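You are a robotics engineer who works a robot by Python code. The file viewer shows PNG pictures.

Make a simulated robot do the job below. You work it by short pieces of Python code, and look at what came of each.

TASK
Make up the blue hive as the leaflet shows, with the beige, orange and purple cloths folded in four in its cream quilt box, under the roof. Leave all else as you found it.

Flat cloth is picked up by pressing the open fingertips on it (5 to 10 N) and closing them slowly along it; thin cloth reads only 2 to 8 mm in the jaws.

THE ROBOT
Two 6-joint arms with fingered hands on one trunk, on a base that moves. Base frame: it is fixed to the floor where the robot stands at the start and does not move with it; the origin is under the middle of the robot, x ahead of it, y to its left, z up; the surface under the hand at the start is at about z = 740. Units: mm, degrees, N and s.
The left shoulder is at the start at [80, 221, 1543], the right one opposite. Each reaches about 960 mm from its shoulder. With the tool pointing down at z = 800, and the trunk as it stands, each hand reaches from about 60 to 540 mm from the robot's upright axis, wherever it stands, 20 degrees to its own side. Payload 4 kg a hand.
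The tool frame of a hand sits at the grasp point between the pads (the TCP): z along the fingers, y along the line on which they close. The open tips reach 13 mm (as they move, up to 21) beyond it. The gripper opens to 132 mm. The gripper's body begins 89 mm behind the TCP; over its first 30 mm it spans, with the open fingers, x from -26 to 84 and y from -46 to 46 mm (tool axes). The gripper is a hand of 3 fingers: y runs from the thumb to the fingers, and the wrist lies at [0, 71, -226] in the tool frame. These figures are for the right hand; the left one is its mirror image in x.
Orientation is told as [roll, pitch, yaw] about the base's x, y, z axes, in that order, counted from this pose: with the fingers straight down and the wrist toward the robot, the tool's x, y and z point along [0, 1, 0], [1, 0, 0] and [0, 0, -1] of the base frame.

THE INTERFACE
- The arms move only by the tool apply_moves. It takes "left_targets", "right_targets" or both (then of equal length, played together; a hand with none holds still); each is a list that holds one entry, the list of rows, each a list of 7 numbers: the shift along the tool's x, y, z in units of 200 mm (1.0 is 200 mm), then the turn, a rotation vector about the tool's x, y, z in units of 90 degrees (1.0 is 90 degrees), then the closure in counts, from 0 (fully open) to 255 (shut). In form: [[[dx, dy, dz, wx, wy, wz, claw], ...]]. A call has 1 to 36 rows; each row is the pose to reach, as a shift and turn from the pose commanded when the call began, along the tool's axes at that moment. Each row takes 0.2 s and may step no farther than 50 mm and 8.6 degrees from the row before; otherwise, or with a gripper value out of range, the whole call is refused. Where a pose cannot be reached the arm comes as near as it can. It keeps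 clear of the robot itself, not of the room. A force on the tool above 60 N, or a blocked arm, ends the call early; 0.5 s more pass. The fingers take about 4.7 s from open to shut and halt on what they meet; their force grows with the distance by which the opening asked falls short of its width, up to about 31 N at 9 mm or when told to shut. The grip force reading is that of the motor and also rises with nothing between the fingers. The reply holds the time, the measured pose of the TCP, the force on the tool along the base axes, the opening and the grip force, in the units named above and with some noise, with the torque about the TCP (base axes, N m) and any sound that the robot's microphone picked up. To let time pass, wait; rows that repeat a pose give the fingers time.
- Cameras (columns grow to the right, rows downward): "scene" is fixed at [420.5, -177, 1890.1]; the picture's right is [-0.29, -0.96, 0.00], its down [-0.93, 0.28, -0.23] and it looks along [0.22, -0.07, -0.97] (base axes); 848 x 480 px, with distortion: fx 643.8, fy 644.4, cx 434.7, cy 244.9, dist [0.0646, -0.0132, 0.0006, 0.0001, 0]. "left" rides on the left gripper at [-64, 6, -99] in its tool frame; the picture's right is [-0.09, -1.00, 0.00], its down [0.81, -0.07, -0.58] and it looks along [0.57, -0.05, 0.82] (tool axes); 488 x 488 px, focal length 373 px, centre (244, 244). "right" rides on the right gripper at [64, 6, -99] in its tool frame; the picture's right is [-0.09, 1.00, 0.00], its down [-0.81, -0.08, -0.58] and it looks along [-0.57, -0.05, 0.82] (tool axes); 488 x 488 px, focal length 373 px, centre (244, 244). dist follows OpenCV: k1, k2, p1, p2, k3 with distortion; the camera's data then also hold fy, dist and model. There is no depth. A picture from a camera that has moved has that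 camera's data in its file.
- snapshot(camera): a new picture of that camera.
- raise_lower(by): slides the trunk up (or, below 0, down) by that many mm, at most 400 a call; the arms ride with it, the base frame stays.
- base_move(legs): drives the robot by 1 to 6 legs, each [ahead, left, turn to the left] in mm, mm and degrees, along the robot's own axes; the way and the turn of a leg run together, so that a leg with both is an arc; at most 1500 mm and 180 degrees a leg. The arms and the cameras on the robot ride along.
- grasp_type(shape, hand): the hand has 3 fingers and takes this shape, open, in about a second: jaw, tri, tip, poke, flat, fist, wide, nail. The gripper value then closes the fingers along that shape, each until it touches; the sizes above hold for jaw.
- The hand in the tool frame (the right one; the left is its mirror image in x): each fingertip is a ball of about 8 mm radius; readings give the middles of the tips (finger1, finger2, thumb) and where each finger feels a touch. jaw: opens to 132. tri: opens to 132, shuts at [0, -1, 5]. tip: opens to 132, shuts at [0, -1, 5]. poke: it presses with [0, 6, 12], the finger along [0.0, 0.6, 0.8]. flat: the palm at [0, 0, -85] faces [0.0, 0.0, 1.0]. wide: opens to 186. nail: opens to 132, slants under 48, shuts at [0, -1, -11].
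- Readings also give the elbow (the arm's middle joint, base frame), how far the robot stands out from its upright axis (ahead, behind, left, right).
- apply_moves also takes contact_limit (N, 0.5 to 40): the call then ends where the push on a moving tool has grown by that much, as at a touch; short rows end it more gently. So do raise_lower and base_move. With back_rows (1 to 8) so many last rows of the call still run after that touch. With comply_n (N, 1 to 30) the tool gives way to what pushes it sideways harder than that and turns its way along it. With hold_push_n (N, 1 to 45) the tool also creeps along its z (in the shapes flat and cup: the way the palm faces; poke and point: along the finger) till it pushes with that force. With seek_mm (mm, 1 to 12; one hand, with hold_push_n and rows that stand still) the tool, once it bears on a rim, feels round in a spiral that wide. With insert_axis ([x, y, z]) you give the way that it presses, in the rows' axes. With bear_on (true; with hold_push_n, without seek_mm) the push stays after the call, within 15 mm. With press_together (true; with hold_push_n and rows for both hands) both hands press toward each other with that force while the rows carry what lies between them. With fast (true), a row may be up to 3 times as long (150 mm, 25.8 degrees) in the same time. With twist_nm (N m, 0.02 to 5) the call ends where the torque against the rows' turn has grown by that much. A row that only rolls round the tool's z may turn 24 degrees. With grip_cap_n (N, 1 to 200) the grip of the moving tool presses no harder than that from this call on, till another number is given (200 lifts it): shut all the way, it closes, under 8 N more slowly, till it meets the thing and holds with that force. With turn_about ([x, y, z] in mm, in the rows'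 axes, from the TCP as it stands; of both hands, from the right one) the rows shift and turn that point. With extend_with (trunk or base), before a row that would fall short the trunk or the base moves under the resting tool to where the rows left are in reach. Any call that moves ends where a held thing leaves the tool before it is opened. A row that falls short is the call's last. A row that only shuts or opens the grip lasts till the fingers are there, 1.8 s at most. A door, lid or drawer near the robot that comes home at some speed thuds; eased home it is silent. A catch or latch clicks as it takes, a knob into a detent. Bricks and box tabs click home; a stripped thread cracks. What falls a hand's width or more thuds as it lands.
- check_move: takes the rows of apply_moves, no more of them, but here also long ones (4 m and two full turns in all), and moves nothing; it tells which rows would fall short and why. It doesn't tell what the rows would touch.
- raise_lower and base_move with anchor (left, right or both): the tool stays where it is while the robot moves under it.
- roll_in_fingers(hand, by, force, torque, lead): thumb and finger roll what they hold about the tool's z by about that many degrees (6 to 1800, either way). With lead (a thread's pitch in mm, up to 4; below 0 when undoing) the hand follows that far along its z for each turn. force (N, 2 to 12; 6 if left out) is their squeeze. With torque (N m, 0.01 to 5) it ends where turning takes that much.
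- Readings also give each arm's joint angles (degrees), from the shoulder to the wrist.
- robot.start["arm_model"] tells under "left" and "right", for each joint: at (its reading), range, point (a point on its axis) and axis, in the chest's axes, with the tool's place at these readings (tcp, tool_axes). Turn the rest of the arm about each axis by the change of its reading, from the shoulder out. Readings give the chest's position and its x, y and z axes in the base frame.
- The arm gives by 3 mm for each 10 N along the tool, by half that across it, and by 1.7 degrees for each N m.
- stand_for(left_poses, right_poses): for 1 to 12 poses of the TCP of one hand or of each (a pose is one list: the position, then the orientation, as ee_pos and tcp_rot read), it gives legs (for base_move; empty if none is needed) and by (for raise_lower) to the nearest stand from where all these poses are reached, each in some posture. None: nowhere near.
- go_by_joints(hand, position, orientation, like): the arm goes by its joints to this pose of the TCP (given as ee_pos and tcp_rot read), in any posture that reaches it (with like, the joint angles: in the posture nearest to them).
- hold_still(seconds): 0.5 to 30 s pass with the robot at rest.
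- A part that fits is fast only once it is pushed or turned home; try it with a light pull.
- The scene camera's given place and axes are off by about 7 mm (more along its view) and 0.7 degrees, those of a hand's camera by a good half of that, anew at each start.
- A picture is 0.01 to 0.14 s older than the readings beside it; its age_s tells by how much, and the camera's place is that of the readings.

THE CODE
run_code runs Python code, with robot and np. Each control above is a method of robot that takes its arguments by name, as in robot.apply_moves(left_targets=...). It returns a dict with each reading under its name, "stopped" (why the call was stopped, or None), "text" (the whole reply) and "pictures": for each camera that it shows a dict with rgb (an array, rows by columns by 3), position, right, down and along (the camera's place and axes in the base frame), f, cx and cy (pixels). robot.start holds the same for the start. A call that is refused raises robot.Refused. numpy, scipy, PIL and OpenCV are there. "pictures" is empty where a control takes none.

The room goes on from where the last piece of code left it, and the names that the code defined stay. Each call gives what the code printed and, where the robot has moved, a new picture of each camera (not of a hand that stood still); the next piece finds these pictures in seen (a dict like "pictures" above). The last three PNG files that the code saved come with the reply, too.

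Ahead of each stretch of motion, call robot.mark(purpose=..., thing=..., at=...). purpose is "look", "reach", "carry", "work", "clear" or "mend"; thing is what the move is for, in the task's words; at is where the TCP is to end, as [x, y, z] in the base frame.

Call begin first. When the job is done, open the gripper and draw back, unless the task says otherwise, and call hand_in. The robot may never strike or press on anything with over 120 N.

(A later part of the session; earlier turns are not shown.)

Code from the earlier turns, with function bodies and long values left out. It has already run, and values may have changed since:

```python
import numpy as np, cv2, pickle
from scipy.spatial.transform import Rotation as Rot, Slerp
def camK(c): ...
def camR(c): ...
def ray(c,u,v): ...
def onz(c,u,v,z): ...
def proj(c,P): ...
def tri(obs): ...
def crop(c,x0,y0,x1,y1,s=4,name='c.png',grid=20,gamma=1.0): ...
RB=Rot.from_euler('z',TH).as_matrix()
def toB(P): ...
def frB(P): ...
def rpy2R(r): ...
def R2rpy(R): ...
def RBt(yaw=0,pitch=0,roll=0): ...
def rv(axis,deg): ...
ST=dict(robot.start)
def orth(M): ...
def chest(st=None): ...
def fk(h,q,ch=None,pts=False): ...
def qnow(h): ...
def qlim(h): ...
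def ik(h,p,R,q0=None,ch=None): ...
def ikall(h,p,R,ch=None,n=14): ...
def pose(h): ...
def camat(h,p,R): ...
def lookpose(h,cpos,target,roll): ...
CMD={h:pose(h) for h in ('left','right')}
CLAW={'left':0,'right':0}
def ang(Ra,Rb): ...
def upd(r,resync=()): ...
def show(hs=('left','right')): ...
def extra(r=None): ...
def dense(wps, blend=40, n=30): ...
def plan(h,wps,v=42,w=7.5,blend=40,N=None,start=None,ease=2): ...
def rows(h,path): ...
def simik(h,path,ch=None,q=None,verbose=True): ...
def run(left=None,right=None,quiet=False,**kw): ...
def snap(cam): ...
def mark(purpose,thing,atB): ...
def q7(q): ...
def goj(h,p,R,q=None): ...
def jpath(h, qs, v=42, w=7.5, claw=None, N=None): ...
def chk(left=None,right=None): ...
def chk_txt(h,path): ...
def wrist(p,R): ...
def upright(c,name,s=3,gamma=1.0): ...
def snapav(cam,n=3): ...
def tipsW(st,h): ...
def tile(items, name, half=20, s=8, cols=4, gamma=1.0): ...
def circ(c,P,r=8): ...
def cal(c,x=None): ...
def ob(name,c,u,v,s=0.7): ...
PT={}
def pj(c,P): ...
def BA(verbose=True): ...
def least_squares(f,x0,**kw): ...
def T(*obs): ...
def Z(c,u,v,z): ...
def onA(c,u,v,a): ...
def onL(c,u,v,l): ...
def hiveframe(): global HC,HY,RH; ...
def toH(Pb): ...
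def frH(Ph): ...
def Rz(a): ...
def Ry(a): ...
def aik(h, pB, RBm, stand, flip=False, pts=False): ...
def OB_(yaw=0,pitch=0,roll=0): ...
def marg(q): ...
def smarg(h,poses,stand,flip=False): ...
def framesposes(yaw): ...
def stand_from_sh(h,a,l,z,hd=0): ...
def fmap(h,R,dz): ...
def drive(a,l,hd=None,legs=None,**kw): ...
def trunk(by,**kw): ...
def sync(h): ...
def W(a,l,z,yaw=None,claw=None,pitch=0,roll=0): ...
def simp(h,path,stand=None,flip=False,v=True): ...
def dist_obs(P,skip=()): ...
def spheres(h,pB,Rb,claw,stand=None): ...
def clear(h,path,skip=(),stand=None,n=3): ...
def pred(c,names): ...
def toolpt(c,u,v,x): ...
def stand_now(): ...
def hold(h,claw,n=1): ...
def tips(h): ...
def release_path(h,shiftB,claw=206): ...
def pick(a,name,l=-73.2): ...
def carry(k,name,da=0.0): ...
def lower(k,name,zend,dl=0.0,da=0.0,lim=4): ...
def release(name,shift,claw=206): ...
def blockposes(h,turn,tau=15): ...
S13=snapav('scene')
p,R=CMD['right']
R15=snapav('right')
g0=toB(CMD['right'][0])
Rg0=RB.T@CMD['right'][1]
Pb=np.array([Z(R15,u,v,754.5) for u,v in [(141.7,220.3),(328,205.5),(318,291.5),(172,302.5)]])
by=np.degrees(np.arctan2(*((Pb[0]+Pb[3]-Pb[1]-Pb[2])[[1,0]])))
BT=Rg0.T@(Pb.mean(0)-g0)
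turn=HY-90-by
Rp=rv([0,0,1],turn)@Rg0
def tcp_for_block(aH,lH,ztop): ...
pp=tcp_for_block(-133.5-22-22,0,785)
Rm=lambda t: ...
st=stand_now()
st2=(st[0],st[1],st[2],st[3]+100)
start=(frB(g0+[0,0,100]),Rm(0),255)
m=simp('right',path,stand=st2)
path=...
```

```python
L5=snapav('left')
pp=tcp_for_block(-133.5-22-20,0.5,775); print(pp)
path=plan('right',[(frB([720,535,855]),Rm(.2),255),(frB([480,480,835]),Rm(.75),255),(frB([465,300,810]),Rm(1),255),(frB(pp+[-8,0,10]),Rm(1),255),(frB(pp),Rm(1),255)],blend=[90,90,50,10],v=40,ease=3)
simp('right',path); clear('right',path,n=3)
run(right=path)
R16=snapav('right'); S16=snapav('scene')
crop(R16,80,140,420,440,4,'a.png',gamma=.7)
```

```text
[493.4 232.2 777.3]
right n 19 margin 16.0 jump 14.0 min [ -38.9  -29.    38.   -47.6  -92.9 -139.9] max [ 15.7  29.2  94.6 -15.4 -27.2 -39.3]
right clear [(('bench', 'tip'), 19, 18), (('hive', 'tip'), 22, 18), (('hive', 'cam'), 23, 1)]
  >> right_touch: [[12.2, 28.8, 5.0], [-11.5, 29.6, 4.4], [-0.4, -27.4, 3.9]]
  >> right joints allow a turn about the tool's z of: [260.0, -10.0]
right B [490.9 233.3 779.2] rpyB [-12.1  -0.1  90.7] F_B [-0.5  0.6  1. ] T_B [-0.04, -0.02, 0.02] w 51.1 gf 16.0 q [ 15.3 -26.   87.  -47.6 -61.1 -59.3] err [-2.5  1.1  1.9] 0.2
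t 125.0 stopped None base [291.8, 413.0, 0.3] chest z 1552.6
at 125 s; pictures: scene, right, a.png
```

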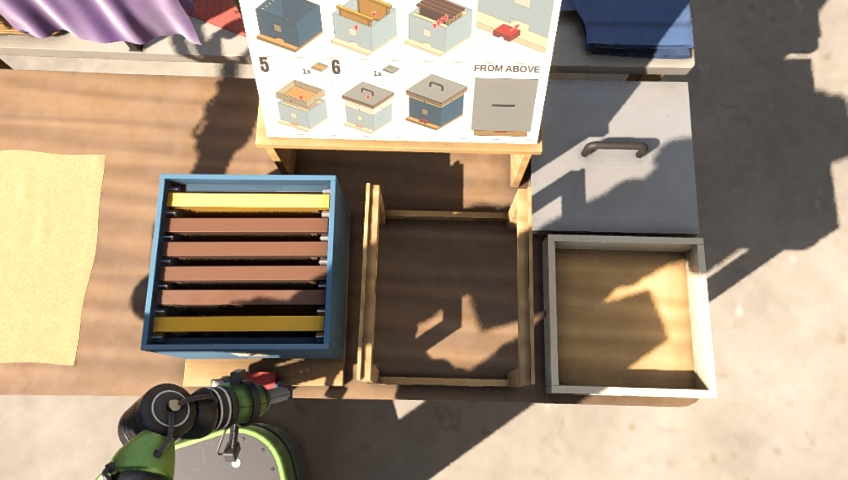

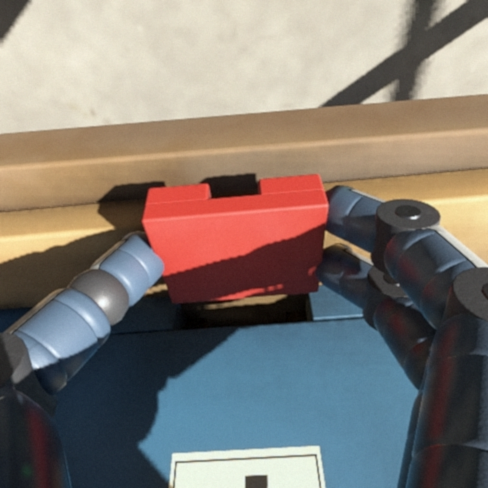

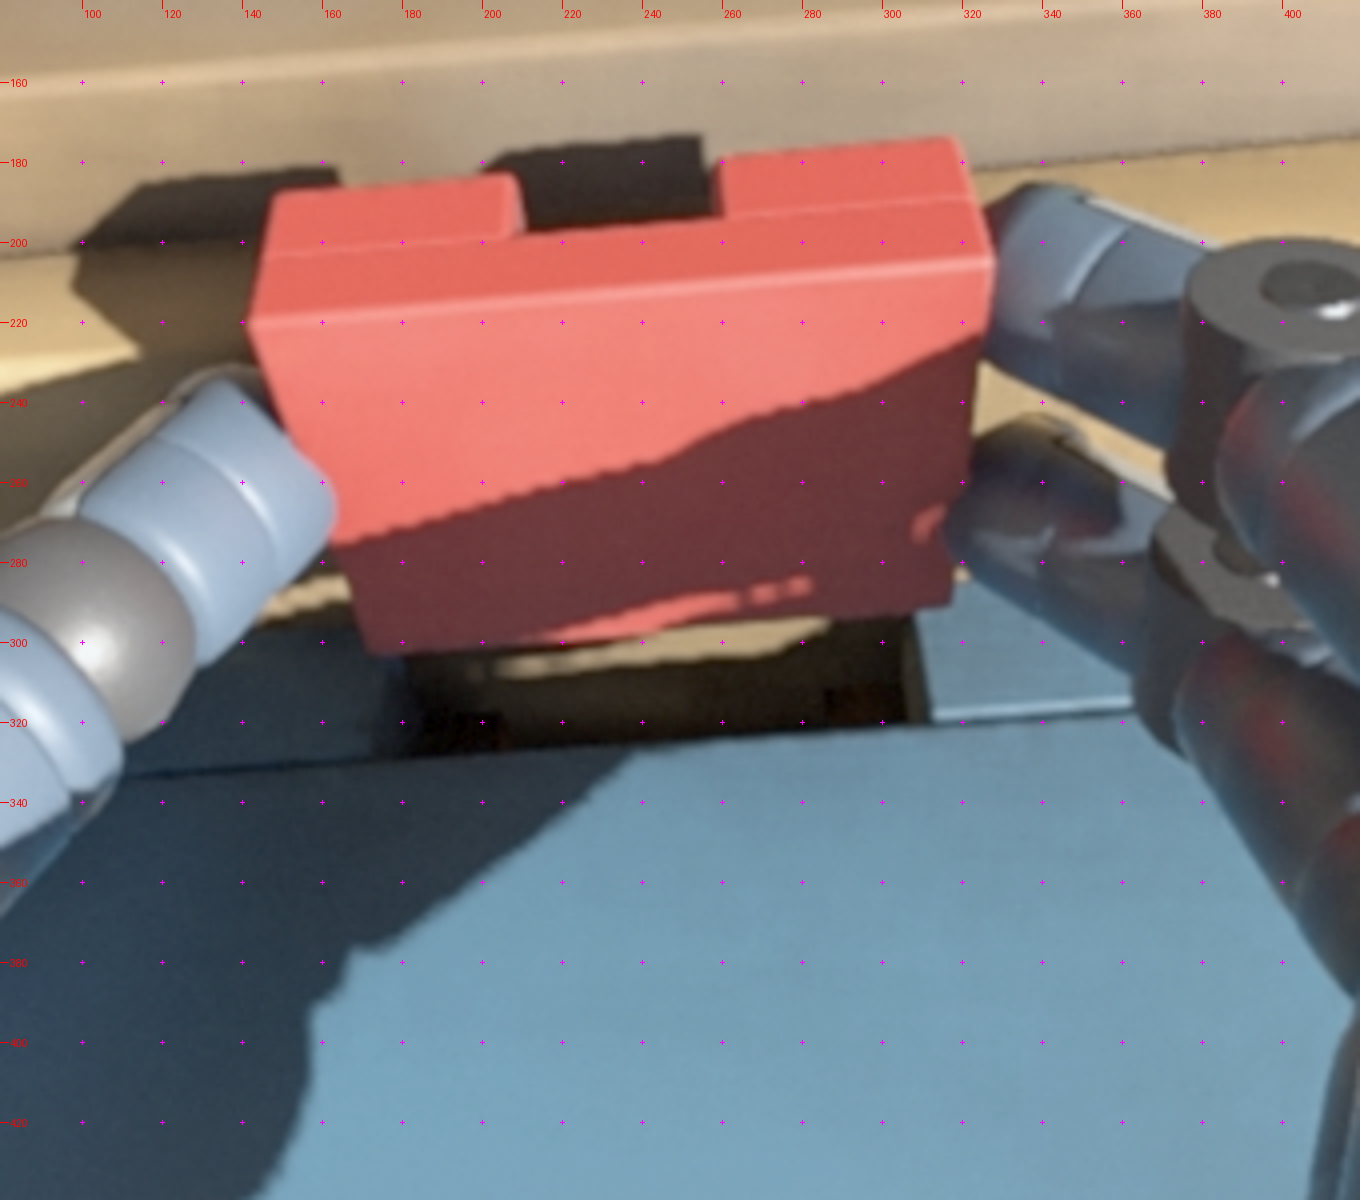

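```python
def onHa(c,u,v,a):
    o,r=ray(cal(c),u,v); o=toH(toB(o)); r=toB(r)@RH; return o+r*(a-o[0])/r[0]
for n,u,v in [('top R',172,329),('top R inner',183,328.5),('top L',312.5,321),('bot L',308,293),('inner L',306,321),('plate R',172,453),('plate L',318,446),('wall foot R',145,298),('wall foot L',321,285)]: print(n,onHa(R16,u,v,-133.5))
print('board edge',toH(Z(R16,100,202,755)),toH(Z(R16,400,175,755)),toH(toB(PT['bFL'])))
p,R=pose('right'); c=toB(p)+RB.T@R@BT; print('block top centre',toH(c))
print([toH(Z(R16,u,v,c[2])) for u,v in [(141.7,220.3),(328,205.5),(317.5,291),(171.5,303.3)]])
crop(R16,150,280,340,350,8,'a.png',gamma=.4,grid=10)
```

```text
top R [-133.5  -32.2  774.4]
top R inner [-133.5  -27.3  774.6]
top L [-133.5   29.   775.4]
bot L [-133.5   29.1  760.8]
inner L [-133.5   26.2  775.2]
plate R [-133.5  -27.   823.5]
plate L [-133.5   23.6  823.8]
wall foot R [-133.5  -47.1  756.8]
wall foot L [-133.5   35.6  756.9]
board edge [-191.9  -46.9  755. ] [-192.1   59.8  755. ] [-179.4  135.6  754.7]
block top centre [-178.     1.7  776.9]
[array([-201.2,  -25.2,  776.9]), array([-200.7,   30.4,  776.9]), array([-157.6,   29.6,  776.9]), array([-156.7,  -26.7,  776.9])]
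at 125 s; pictures: a.png
```

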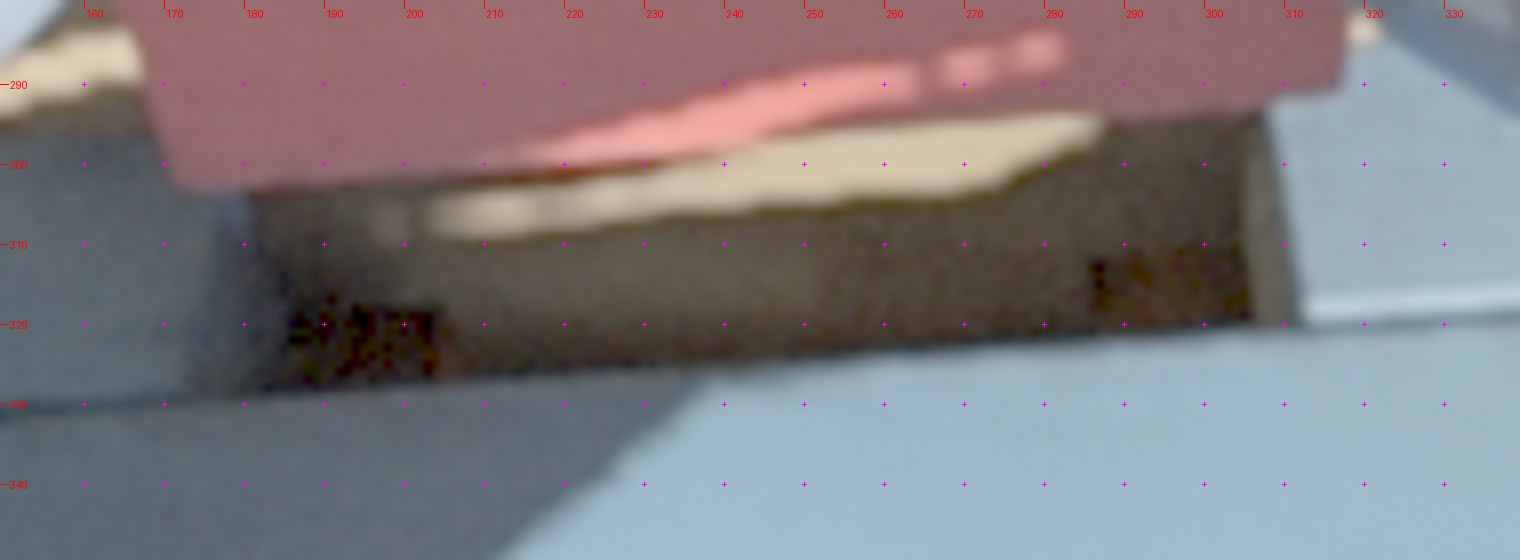

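```python
print('stops',toH(Z(R16,195,317.5,756)),toH(Z(R16,295,311,756)))
sync('right'); p0=toH(toB(CMD['right'][0])); print(p0); Rk=CMD['right'][1]
lH=p0[1]-3.3
mark('carry','red entrance block',frH([-156,lH,774.3]))
run(right=plan('right',[(frB(frH([-172,lH,774.5])),Rk,255),(frB(frH([-164,lH,774.3])),Rk,255)],v=8,blend=4,ease=1),quiet=True)
print(toH(toB(ST['right_ee_pos'])),toB(ST['right_contact_force']))
sync('right')
r=run(right=plan('right',[(frB(frH([-156,lH,774.0])),Rk,255)],v=3,ease=0),contact_limit=3.5); print(toH(toB(ST['right_ee_pos'])))
R17=snapav('right'); crop(R17,80,140,420,440,4,'a.png',gamma=.7)
```

```text
stops [-112.2  -27.3  756. ] [-111.5   24.   756. ]
[-182.3    1.6  779.2]
[-163.9   -1.7  775. ] [-1.4  0.6  1.8]
  >> right_touch: [[12.7, 29.8, 6.8], [-11.3, 27.5, 4.7], [0.4, -28.4, 4.0]]
  >> right joints allow a turn about the tool's z of: [250.0, -20.0]
right B [516.9 231.  774.4] rpyB [-12.   -0.2  90.7] F_B [-2.3  0.6  4.2] T_B [0.04, -0.03, 0.08] w 51.1 gf 15.7 q [ 16.7 -22.2  83.9 -47.4 -60.6 -61. ] err [-0.4  0.5  0.4] 0.1
t 127.5 stopped None base [291.8, 413.0, 0.3] chest z 1552.7
[-156.4   -1.1  774.4]
at 128 s; pictures: scene, right, a.png
```

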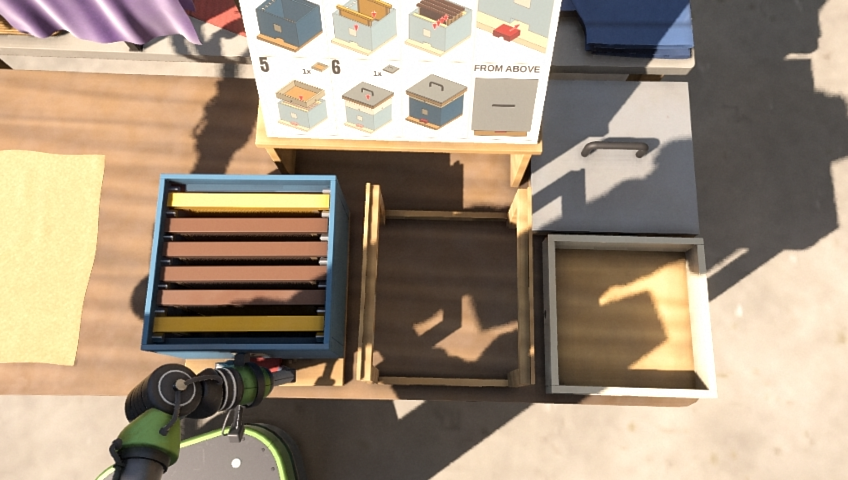

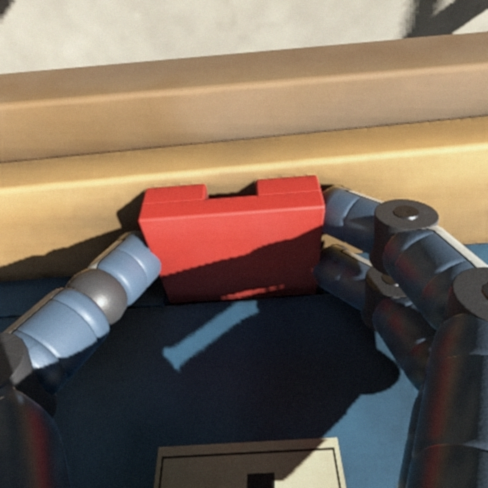

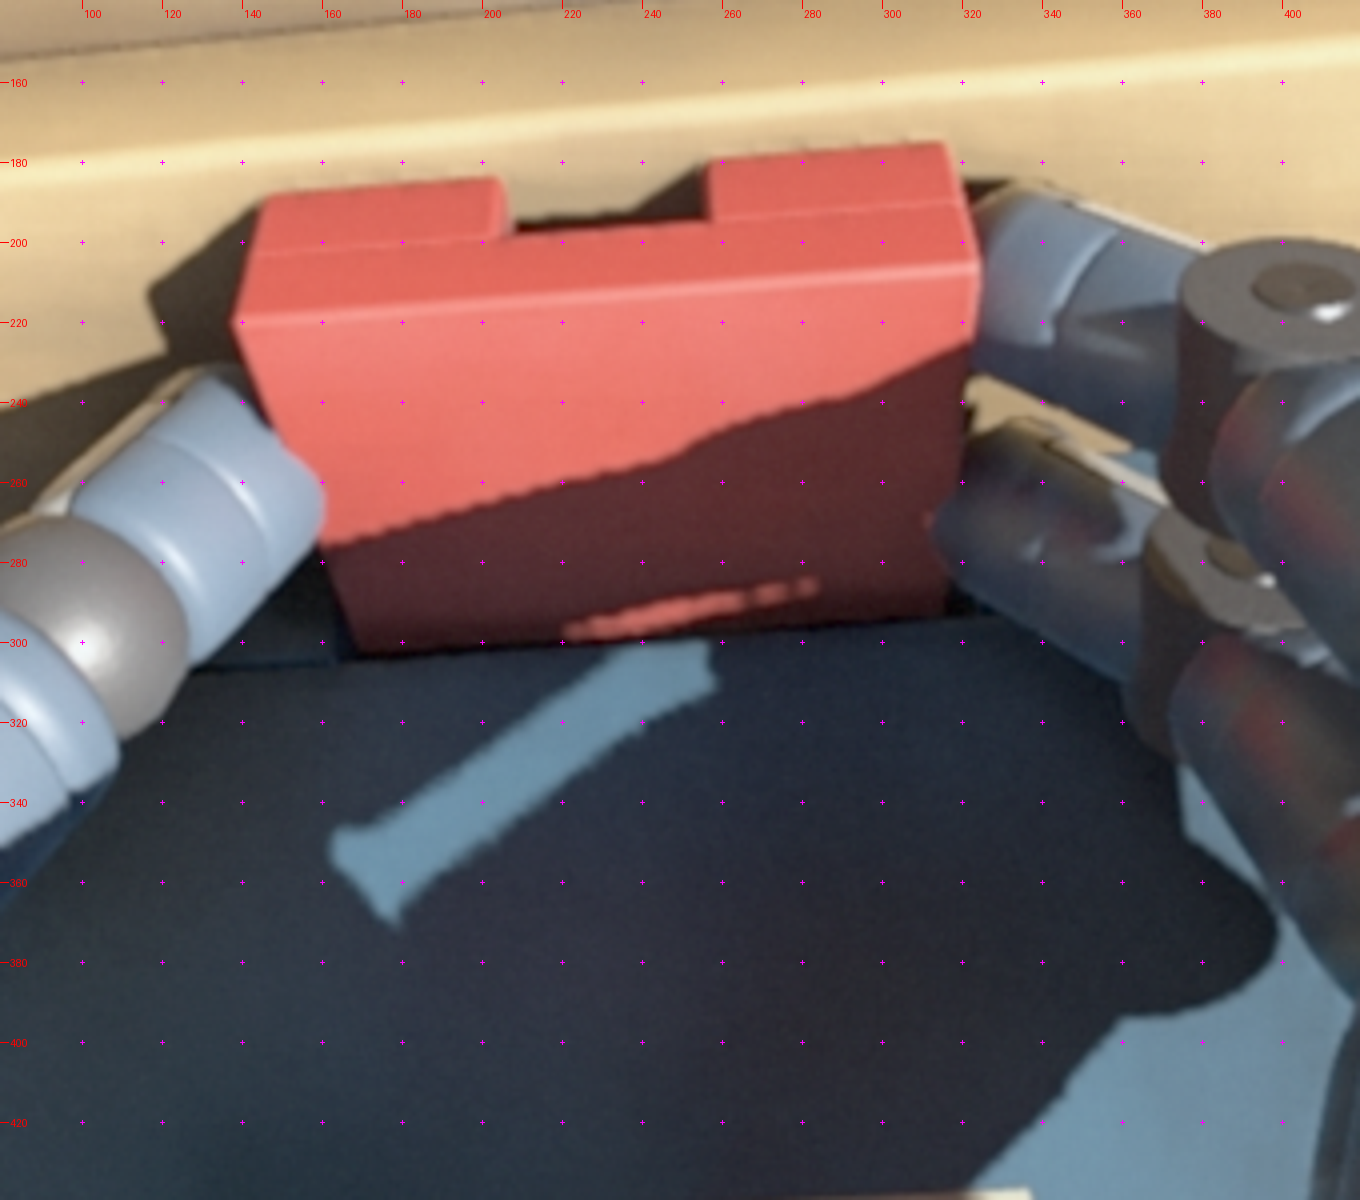

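```python
sync('right'); Rk=CMD['right'][1]; p0=toH(toB(CMD['right'][0]))
H_=lambda a,l,z: frB(frH([a,l,z]))
mark('work','red entrance block',frH([-177,-9.6,772.5]))
pa=[(H_(p0[0],p0[1],p0[2]+0.8),Rk,127)]*2
pa+=plan('right',[(H_(-207,p0[1],777),Rk,127)],start=pa[-1],v=20,ease=1)
run(right=pa,quiet=True,grip_cap_n=16)
print(toH(toB(ST['right_ee_pos'])),ST['right_width'])
pa=[(H_(-207,p0[1]+(-9.6-p0[1])*t,777-4.5*t),Rk,127+(250-127)*min(1,t*1.4)) for t in np.linspace(0,1,11)[1:]]
run(right=pa); tips('right'); print([toH(toB(t)) for t in tipsW(ST,'right')])
R18=snapav('right')
```

```text
resync right
[-192.2   -1.2  775.4] 66.2
resync right
  >> right hand out of reach, approached as far as the arm can: row 1 (row 1: the arm would meet the robot's body; short by 15.0 mm and 0.0 degrees)
  >> right joints allow a turn about the tool's z of: [270.0, 0.0]
right B [480.9 230.2 775.5] rpyB [-12.1   0.   90.7] F_B [-0.2  0.6  0.8] T_B [-0.05, 0.0, 0.02] w 51.6 gf 0.1 q [ 16.3 -27.   86.8 -48.4 -59.6 -58.9] err [0. 0. 0.] 0.0
t 130.9 stopped None base [291.8, 413.0, 0.3] chest z 1552.6
right tips [[12.0, 34.3, 4.5], [-12.1, 32.9, 4.9], [0.4, -33.2, 2.9]] [[469.7, 264.4, 768.6], [493.3, 263.3, 773.2], [481.5, 197.0, 772.6]]
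[array([-203. ,   33.1,  768.6]), array([-179.4,   31.5,  773.2]), array([-192.4,  -34.5,  772.6])]
at 131 s; pictures: scene, right
```

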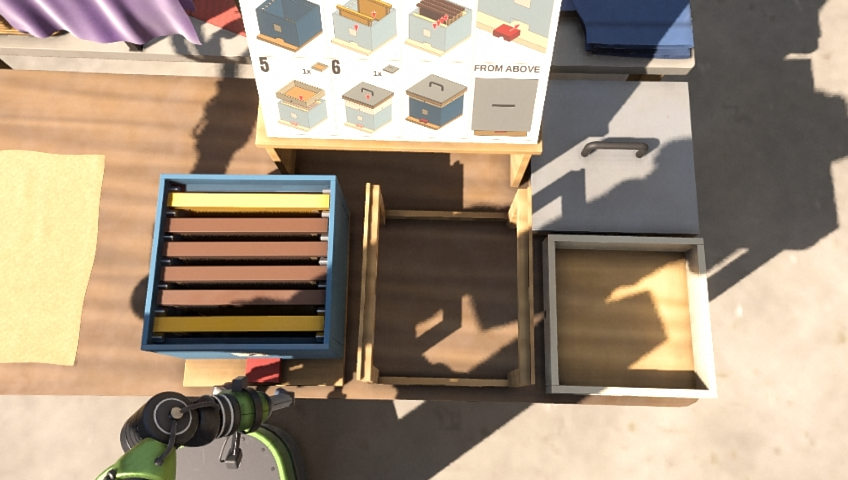

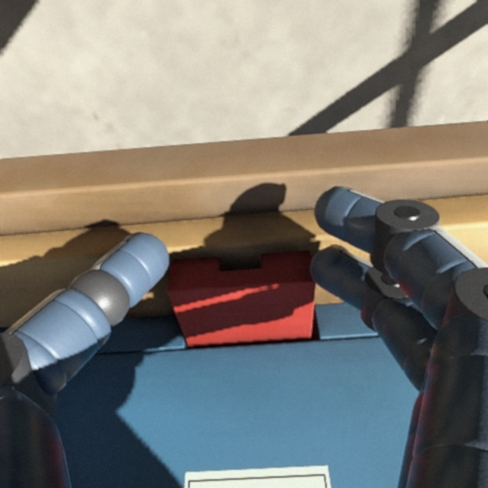

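```python
R19=snapav('right'); crop(R19,130,220,370,370,6,'a.png',gamma=.6,grid=10)
sync('right'); CLAW['right']=155
Ru=RB@rv([0,0,1],HY)@rv([0,1,0],-6)@OB_(90)
pa=plan('right',[(H_(-202,-1.2,775),Ru,155)],v=8,w=3,ease=0)
pa+=[(H_(-202,-1.2+(-8.4)*t,775-2.5*t),Ru,155+(250-155)*min(1,t*1.2)) for t in np.linspace(0,1,9)[1:]]
chk(right=pa+[(H_(-175,-9.6,772.5),Ru,250)]); simp('right',pa)
```

```text
right hand would fall short: row 8, 9, 10, 11 (row 8: the arm would meet the robot's body; short by 4.0 mm and 0.0 degrees; another posture of the arm reaches the last pose; with extend_with the robot looks for a place from which the rows are in reach)
right n 11 margin 40.0 jump 2.0 min [ 15.8 -26.   85.7 -47.2 -64.9 -67.1] max [ 18.9 -24.7  86.5 -45.4 -61.7 -61.1]
at 131 s; pictures: scene, a.png
```

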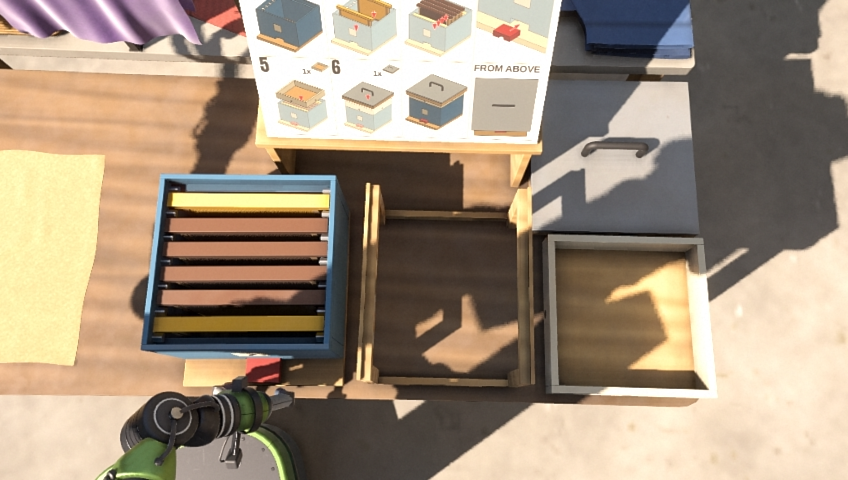

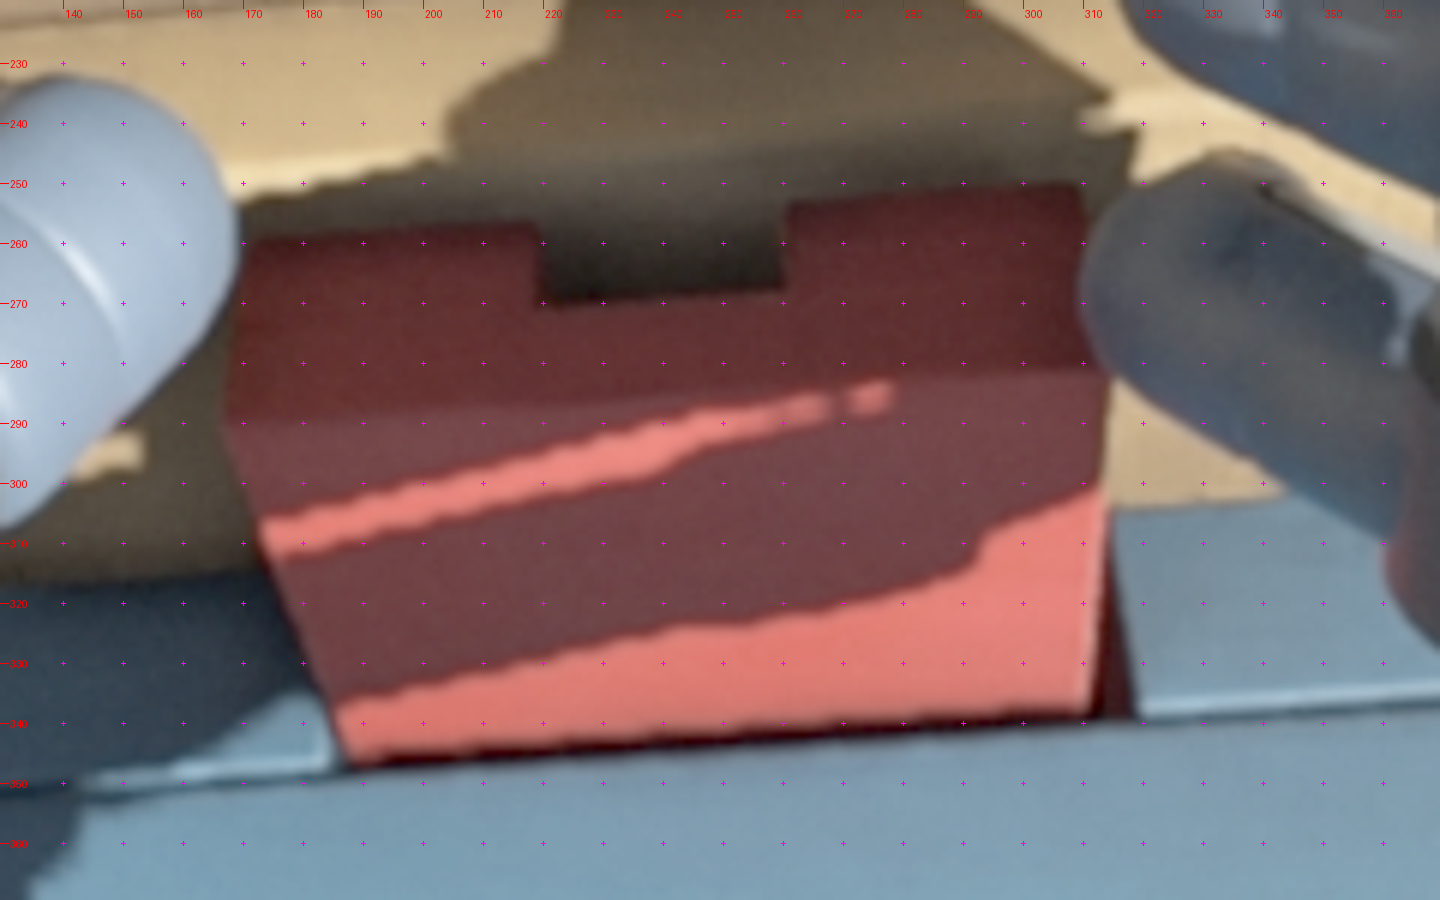

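```python
print([toH(Z(R19,u,v,772.5)) for u,v in [(167,289.5),(314.5,281),(311,338),(187,346)]],onHa(R19,185.5,347.5,-133.5),onHa(R19,319,339,-133.5))
Ru=RB@rv([0,0,1],HY)@rv([0,1,0],-7)@OB_(75)
off=(RB.T@Ru@np.array([-12,8.5,5]))@RH; print('inner finger offset',off)
aT=-175.5-8.5-4-off[0]; lT=-4.5-off[1]; zT=768.7-off[2]; print(aT,lT,zT)
Ru0=RB@rv([0,0,1],HY)@rv([0,1,0],-7)@OB_(88)
pa=plan('right',[(H_(-202,-1.2,775),Ru0,155)],v=8,w=3,ease=0)
n=9
for t in np.linspace(0,1,n+1)[1:]:
    pa.append((H_(-202+(aT+202)*t,-1.2+(lT+1.2)*t,775+(zT-775)*t),RB@rv([0,0,1],HY)@rv([0,1,0],-7)@OB_(88-13*t**2),155+(250-155)*min(1,t*1.15)))
chk(right=pa+[(H_(aT+25,lT,zT),Ru,250)])
for p,R,c in pa:
    g=8+66*(1-c/255); print(toH(toB(p+R@np.array([-12,g,5]))),end=' ')
```

```text
[array([-174.6,  -29.5,  772.5]), array([-173. ,   25.5,  772.5]), array([-129.9,   25.9,  772.5]), array([-130.3,  -31. ,  772.5])] [-133.5  -30.8  774.9] [-133.5   28.9  775.1]
inner finger offset [14.3  5.1 -3.3]
-202.29762195797377 -9.60454098222683 771.9820218932288
right hand would fall short: row 7, 8, 9, 10, 11 (row 7: the arm would meet the robot's body; short by 4.0 mm and 4.0 degrees; another posture of the arm reaches the last pose; with extend_with the robot looks for a place from which the rows are in reach)
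[-183.9   32.4  772.4] [-188.3   32.2  771.6] [-188.4   28.1  771.3] [-188.3   23.9  771. ] [-188.1   19.7  770.7] [-188.    15.4  770.4] [-187.8   10.9  770. ] [-187.8    6.5  769.7] [-187.9    1.9  769.4] [-188.1   -2.1  769. ] [-187.8   -3.7  768.7]
at 131 s; pictures: scene
```

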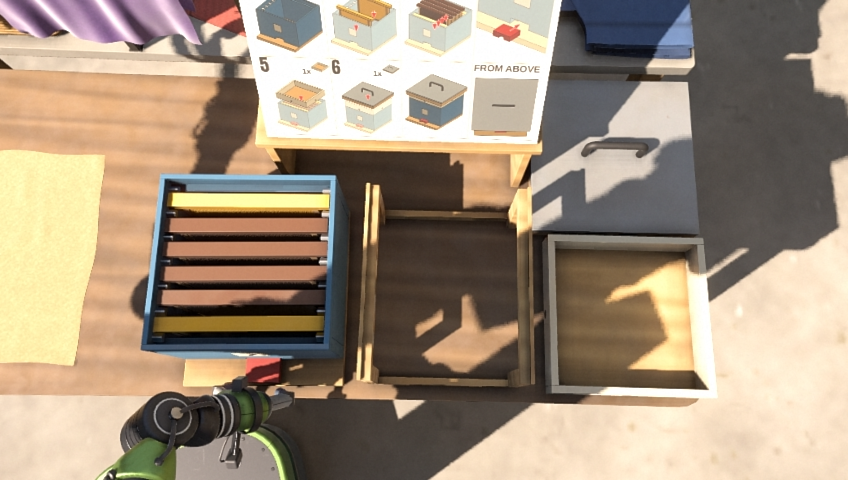

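```python
Rlean=lambda t: RB@rv([0,0,1],HY)@rv([1,0,0],-7*t)@rv([0,1,0],-7)@OB_(90)
Ru=Rlean(1)
off=(RB.T@Ru@np.array([-12,8.5,5]))@RH; print('inner finger offset',off)
aT=-175-8.5-4-off[0]; lT=-4-off[1]; zT=769-off[2]; print(aT,lT,zT)
pa=plan('right',[(H_(-201,-1.2,775),Rlean(0.15),155)],v=8,w=3,ease=0)
for t in np.linspace(0,1,n+1)[1:]:
    pa.append((H_(-201+(aT+201)*t,-1.2+(lT+1.2)*t,775+(zT-775)*t),Rlean(.15+.85*t),155+(250-155)*min(1,t*1.15)))
txt=chk_txt('right',pa+[(H_(aT+25,lT,zT),Ru,250)]); print(txt)
if txt.startswith('every'):
    mark('work','red entrance block',frH([aT+22,lT,zT]))
    run(right=pa); print([toH(toB(t)) for t in tipsW(ST,'right')])
    R20=snapav('right')
```

```text
inner finger offset [12.5  8.  -4.5]
-200.0199005367216 -12.010063192296082 773.5100973610357
every row is in reach
  >> right joints allow a turn about the tool's z of: [240.0, -30.0]
right B [472.9 218.8 773.4] rpyB [-7.1  6.9 91. ] F_B [-0.9  0.8  0.2] T_B [-0.11, -0.12, 0.03] w 2.9 gf 0.0 q [ 10.7 -24.6  83.6 -52.  -68.9 -57.1] err [-0.6 -0.5 -0.1] 0.2
t 133.6 stopped None base [291.8, 413.0, 0.3] chest z 1552.6
[array([-211.5,   -4.1,  765.7]), array([-188.4,   -4.1,  768.9]), array([-201. ,  -21.3,  771.6])]
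at 134 s; pictures: scene, right
```

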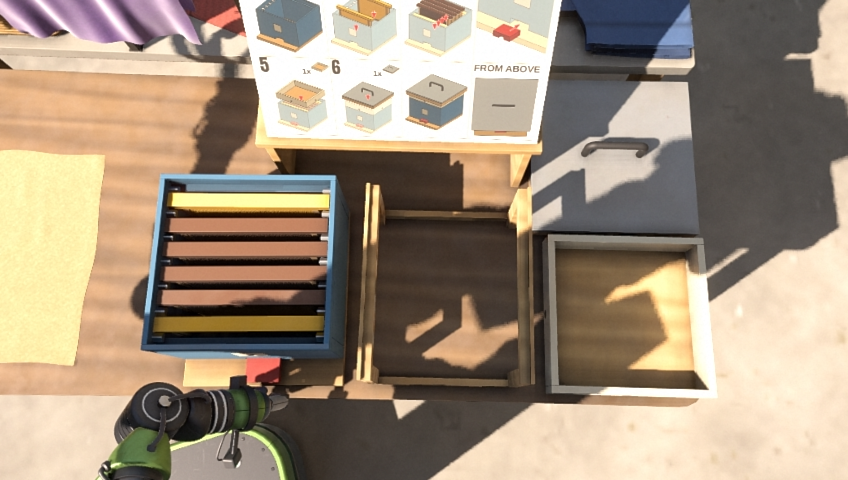

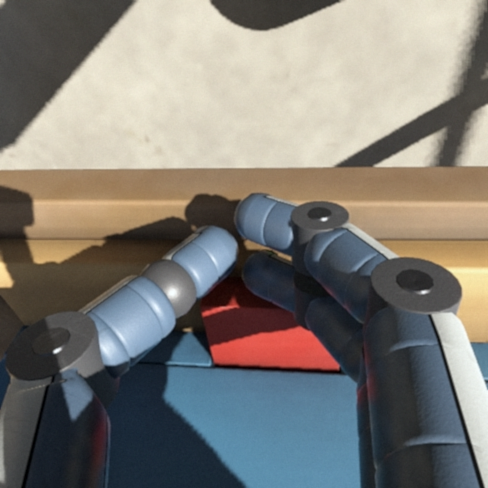

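```python
sync('right'); p0=toH(toB(CMD['right'][0]))
r=run(right=plan('right',[(H_(p0[0]+28,p0[1],p0[2]),CMD['right'][1],250)],v=2.5,ease=0),contact_limit=5)
print([toH(toB(t)) for t in tipsW(ST,'right')])
R21=snapav('right'); S21=snapav('scene')
```

```text
resync right
  >> right_touch: [-, [-18.6, 11.5, 4.7], -]
  >> right joints allow a turn about the tool's z of: [240.0, -30.0]
  >> stopped in row 12 (right hand): the force on the tool changed by as much as was asked; the commanded pose now lies on the row's line, as far along as the tool got
right B [497.  219.3 772.9] rpyB [-6.8  7.  91.1] F_B [-3.4 -0.1  1.3] T_B [0.0, -0.11, 0.06] w 3.1 gf 0.1 q [ 11.6 -21.3  81.6 -51.9 -69.2 -58.8] err [0. 0. 0.] 0.0
t 136.9 stopped stopped in row 12 (right hand): the force on the tool changed by as much as was asked; the commanded pose now lies on the row's line, as far along as the tool got base [291.7, 413.0, 0.3] chest z 1552.6
[array([-187.5,   -4.2,  765.3]), array([-164.4,   -4.1,  768.4]), array([-175.5,  -23. ,  769.6])]
at 137 s; pictures: scene, right
```

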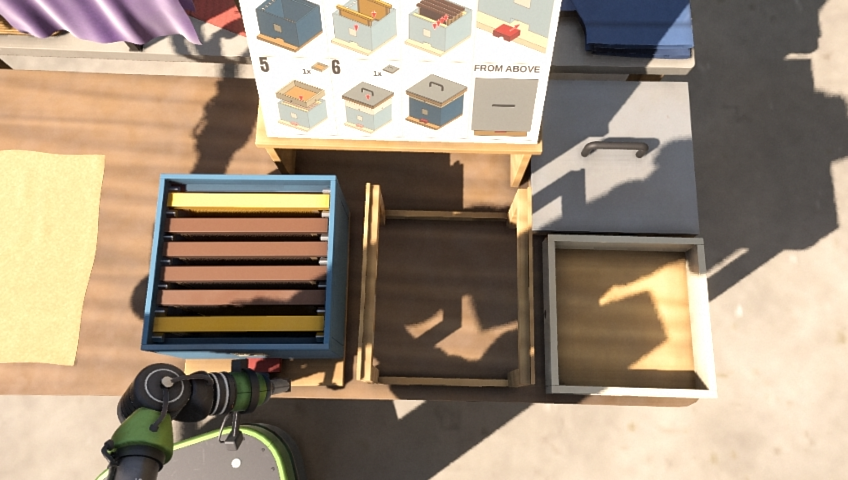

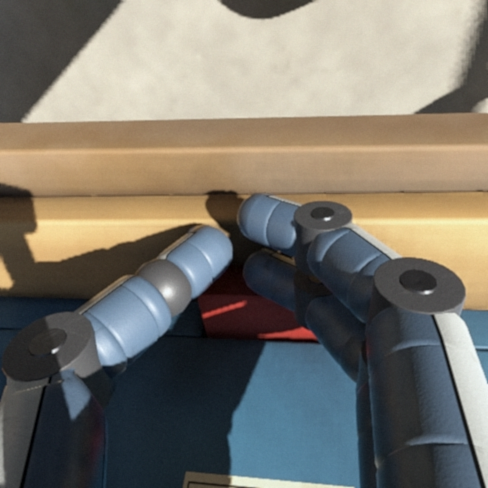

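```python
Q=np.array([toB(PT[n]) for n in ('qFL','qFR','qBR','qBL')]); QC=Q.mean(0); d=(Q[2]+Q[3]-Q[0]-Q[1])/2; e=(Q[0]+Q[3]-Q[1]-Q[2])/2
QY=(np.degrees(np.arctan2(d[1],d[0]))+np.degrees(np.arctan2(-e[0],e[1])))/2; print(QC,QY,np.linalg.norm(d),np.linalg.norm(e),toB(PT['qiBR']),toB(PT['qfBR']))
STQ=(130,QC[1],0,1552.6)
GL=np.array([QC[0]+128,QC[1]+55,1000]); GR=np.array([QC[0]-128,QC[1]-55,1000])
qL=aik('left',GL,OB_(180),STQ); qR=aik('right',GR,OB_(180),STQ); print(qL,qR)
def rel(P,R,sfrom,sto):
    M=Rz(np.radians(sto[2]-sfrom[2])); return M@(np.array(P)-[sfrom[0],sfrom[1],sfrom[3]])+[sto[0],sto[1],sto[3]], M@R
sync('right'); sync('left'); st=stand_now()
pR,RR=rel(GR,OB_(180),STQ,st); pL,RL=rel(GL,OB_(180),STQ,st); print(pR,pL)
p0=toB(CMD['right'][0]); R0_=CMD['right'][1]
pr=plan('right',[(frB(p0+[-18,4,25]),R0_,240),(frB([470,330,900]),RBt(120),220),(frB(pR),RB@RR,200)],blend=[20,80])
pl=jpath('left',[qL],claw=200)
N=max(len(pr),len(pl))
pr=plan('right',[(frB(p0+[-18,4,25]),R0_,240),(frB([470,330,900]),RBt(120),220),(frB(pR),RB@RR,200)],blend=[20,80],N=N)
simp('right',pr); simp('left',pl); clear('right',pr); clear('left',pl); chk(left=pl,right=pr)
print([toB(p).round().tolist() for p,R,c in pl[::3]])
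```

```text
[ 623.5 -382.7  801.5] -0.12185596205623056 268.27308120019836 268.20842383623614 [ 745.6 -505.3  801.5] [ 744.7 -503.4  750.8]
[ -19.6   17.8   81.6  -14.2  -61.8 -157.9] [ -38.3  -17.1  120.6  -24.8  -71.8 -140.6]
[ 503.6  539.1 1000. ] [ 713.   722.8 1000. ]
right n 32 margin 26.4 jump 5.0 min [ -38.3  -30.5   82.6  -51.5  -85.1 -140.6] max [ 10.8 -17.1 120.6 -24.8 -70.2 -59.2]
left n 32 margin 11.4 jump 9.0 min [ -19.3   17.7   81.9  -13.9 -103.6 -158.2] max [ 24.8  34.3 106.4  65.9 -61.9  33.2]
right clear [(('hive', 'palm'), 11, 0), (('bench', 'tip'), 19, 0), (('hive', 'tip'), 22, 0)]
left clear [(('rod', 'tip'), 149, 13), (('rod', 'fing'), 165, 13), (('rod', 'palm'), 207, 19)]
left hand would fall short: row 26, 27, 28, 29, 30, 31, 32 (row 26: joint 6 at its end (1 is at the shoulder); short by 4.0 mm and 70.0 degrees; another posture of the arm reaches the last pose; with extend_with the robot looks for a place from which the rows are in reach)
[[729.0, 990.0, 1434.0], [769.0, 958.0, 1416.0], [799.0, 912.0, 1385.0], [816.0, 860.0, 1344.0], [820.0, 810.0, 1292.0], [813.0, 768.0, 1235.0], [798.0, 735.0, 1176.0], [777.0, 715.0, 1119.0], [753.0, 711.0, 1071.0], [732.0, 715.0, 1032.0], [715.0, 725.0, 1004.0]]
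at 137 s; pictures: scene
```

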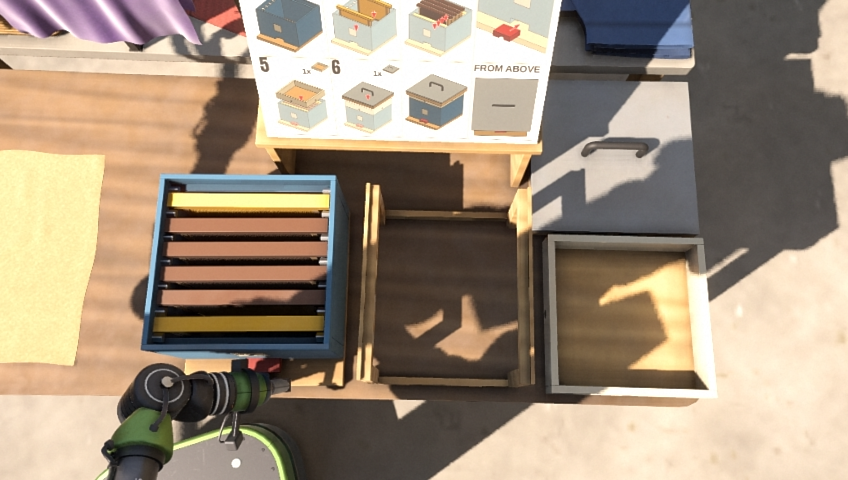

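```python
def rows(h,path):
    p0,R0_=CMD[h]; out=[]; prev=np.zeros(3)
    for p,R,c in path:
        w=Rot.from_matrix(R0_.T@R).as_rotvec(); n=np.linalg.norm(w)
        if n>1e-6:
            w2=w-2*np.pi*w/n
            if np.linalg.norm(w2-prev)<np.linalg.norm(w-prev): w=w2
        prev=w; out.append([*map(float,R0_.T@(p-p0)/200),*map(float,w/(np.pi/2)),float(np.clip(round(c),0,255))])
    return out
print(np.round(np.array(rows('left',pl))[20:30,3:6]*90))
chk(left=pl,right=pr)
```

```text
[[  38.  -64.  125.]
 [  42.  -68.  130.]
 [  47.  -73.  134.]
 [  51.  -77.  138.]
 [  56.  -81.  142.]
 [  62.  -86.  146.]
 [  67.  -91.  150.]
 [  73.  -96.  153.]
 [  79. -101.  155.]
 [  85. -106.  157.]]
every row is in reach
at 137 s; pictures: scene
```

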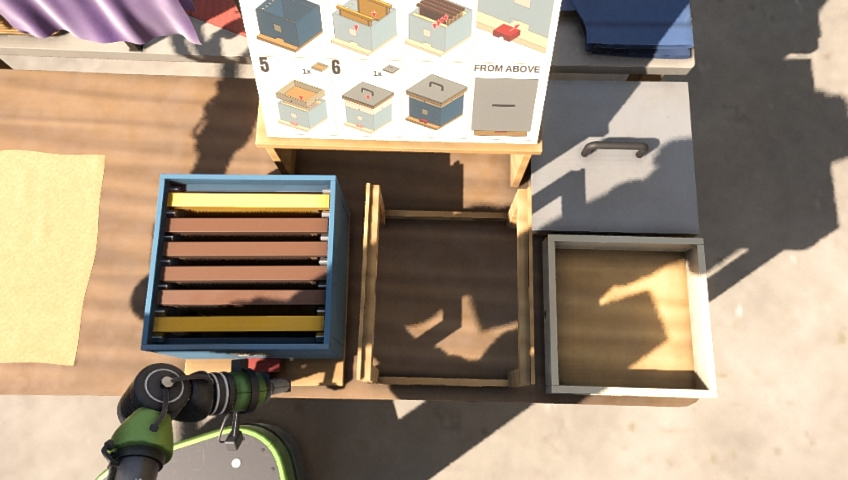

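```python
mark('reach','cream quilt box',GR+[0,0,-208])
run(left=pl,right=pr,grip_cap_n=200)
S22=snapav('scene'); L6=snapav('left'); R22=snapav('right')
crop(S22,170,330,360,400,7,'a.png',gamma=.7)
if not ST['stopped']:
    drive(STQ[0],STQ[1],0)
    L7=snapav('left'); R23=snapav('right'); S23=snapav('scene')
```

```text
>> left joints allow a turn about the tool's z of: [10.0, -110.0]
  >> right joints allow a turn about the tool's z of: [70.0, -20.0]
left B [ 713.3  724.4 1001.6] rpyB [   0.2    0.  -162. ] F_B [0.6 0.1 0.2] T_B [0.01, 0.09, 0.02] w 30.5 gf 0.1 q [ -19.5   17.1   83.   -13.8  -62.3 -158.3] err [ 0.3 -1.2  0.3] 0.2
right B [ 505.   538.1 1001. ] rpyB [  -0.1    0.1 -162.2] F_B [-0.2 -0.4 -0.3] T_B [0.04, -0.06, 0.01] w 26.6 gf 0.1 q [ -38.7  -17.7  121.2  -25.2  -72.  -139.9] err [ 1.4 -1.   1. ] 0.2
t 143.9 stopped None base [291.8, 413.0, 0.3] chest z 1552.6
left B [ 763.9 -317.4 1001. ] rpyB [   0.3    0.  -178.8] F_B [ 0.5  0.5 -0.3] T_B [-0.07, 0.04, -0.01] w 30.5 gf 0.0 q [ -19.5   17.1   83.   -13.8  -62.2 -158.2] err [-0.1 -1.3  0.3] 0.2
right B [ 510.3 -435.4 1001. ] rpyB [  -0.1    0.1 -179.1] F_B [ 0.3 -0.2 -0.4] T_B [0.04, 0.02, 0.01] w 26.6 gf 0.0 q [ -38.7  -17.7  121.2  -25.2  -72.  -139.9] err [ 1.1 -1.3  1. ] 0.2
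t 148.9 stopped None base [24.6, -415.6, -16.4] chest z 1552.6
stand [ 143.2 -387.1    1.3 1552.6]
at 149 s; pictures: scene, right, left, a.png
```

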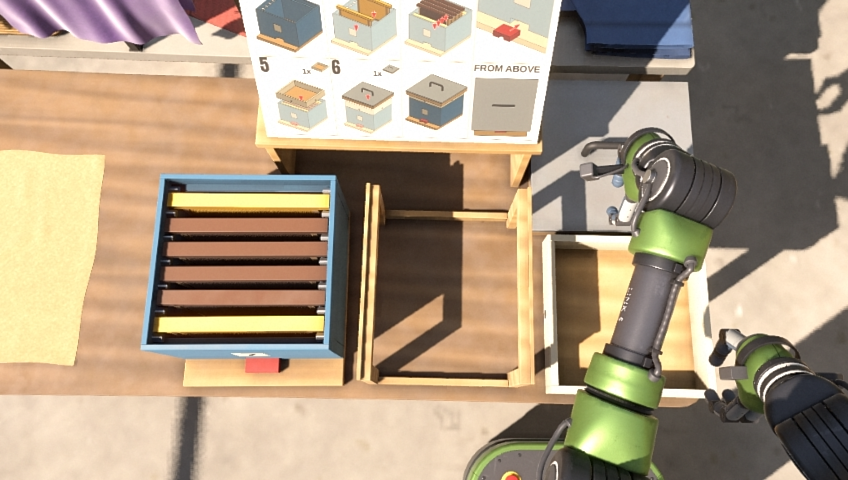

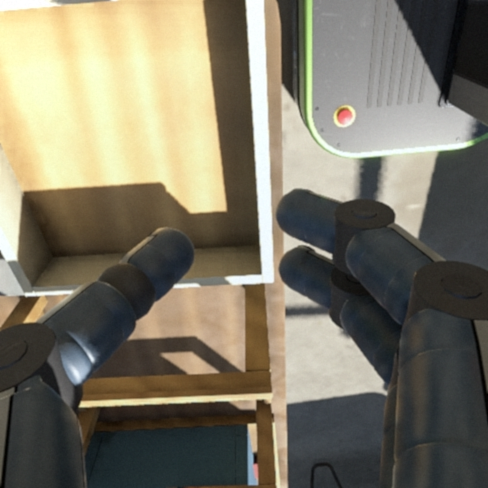

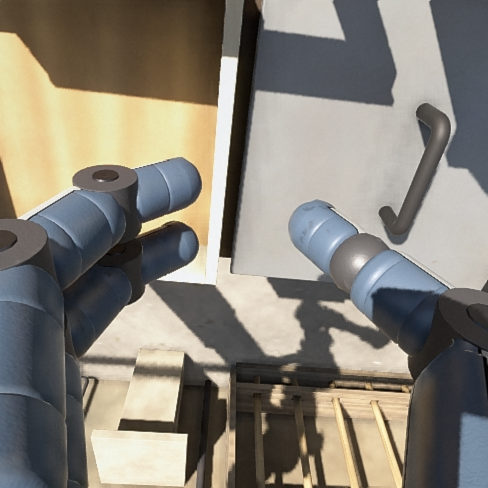

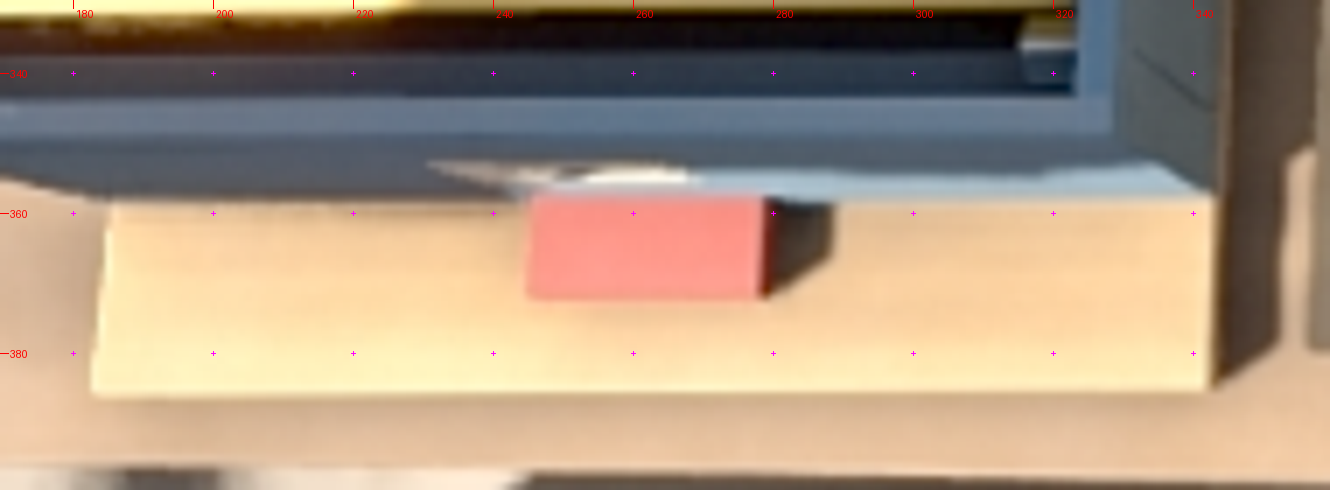

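```python
tile(pred(L7,['qBR','qiBR','roofFR','handL'])+pred(R23,['qFL','qBL']),'a.png',half=20,s=8,gamma=1.2,cols=3)
crop(L7,360,90,470,250,7,'b.png',grid=10)
crop(S13,520,70,710,240,7,'c.png',grid=10)
```

```text
at 149 s; pictures: a.png, b.png, c.png
```

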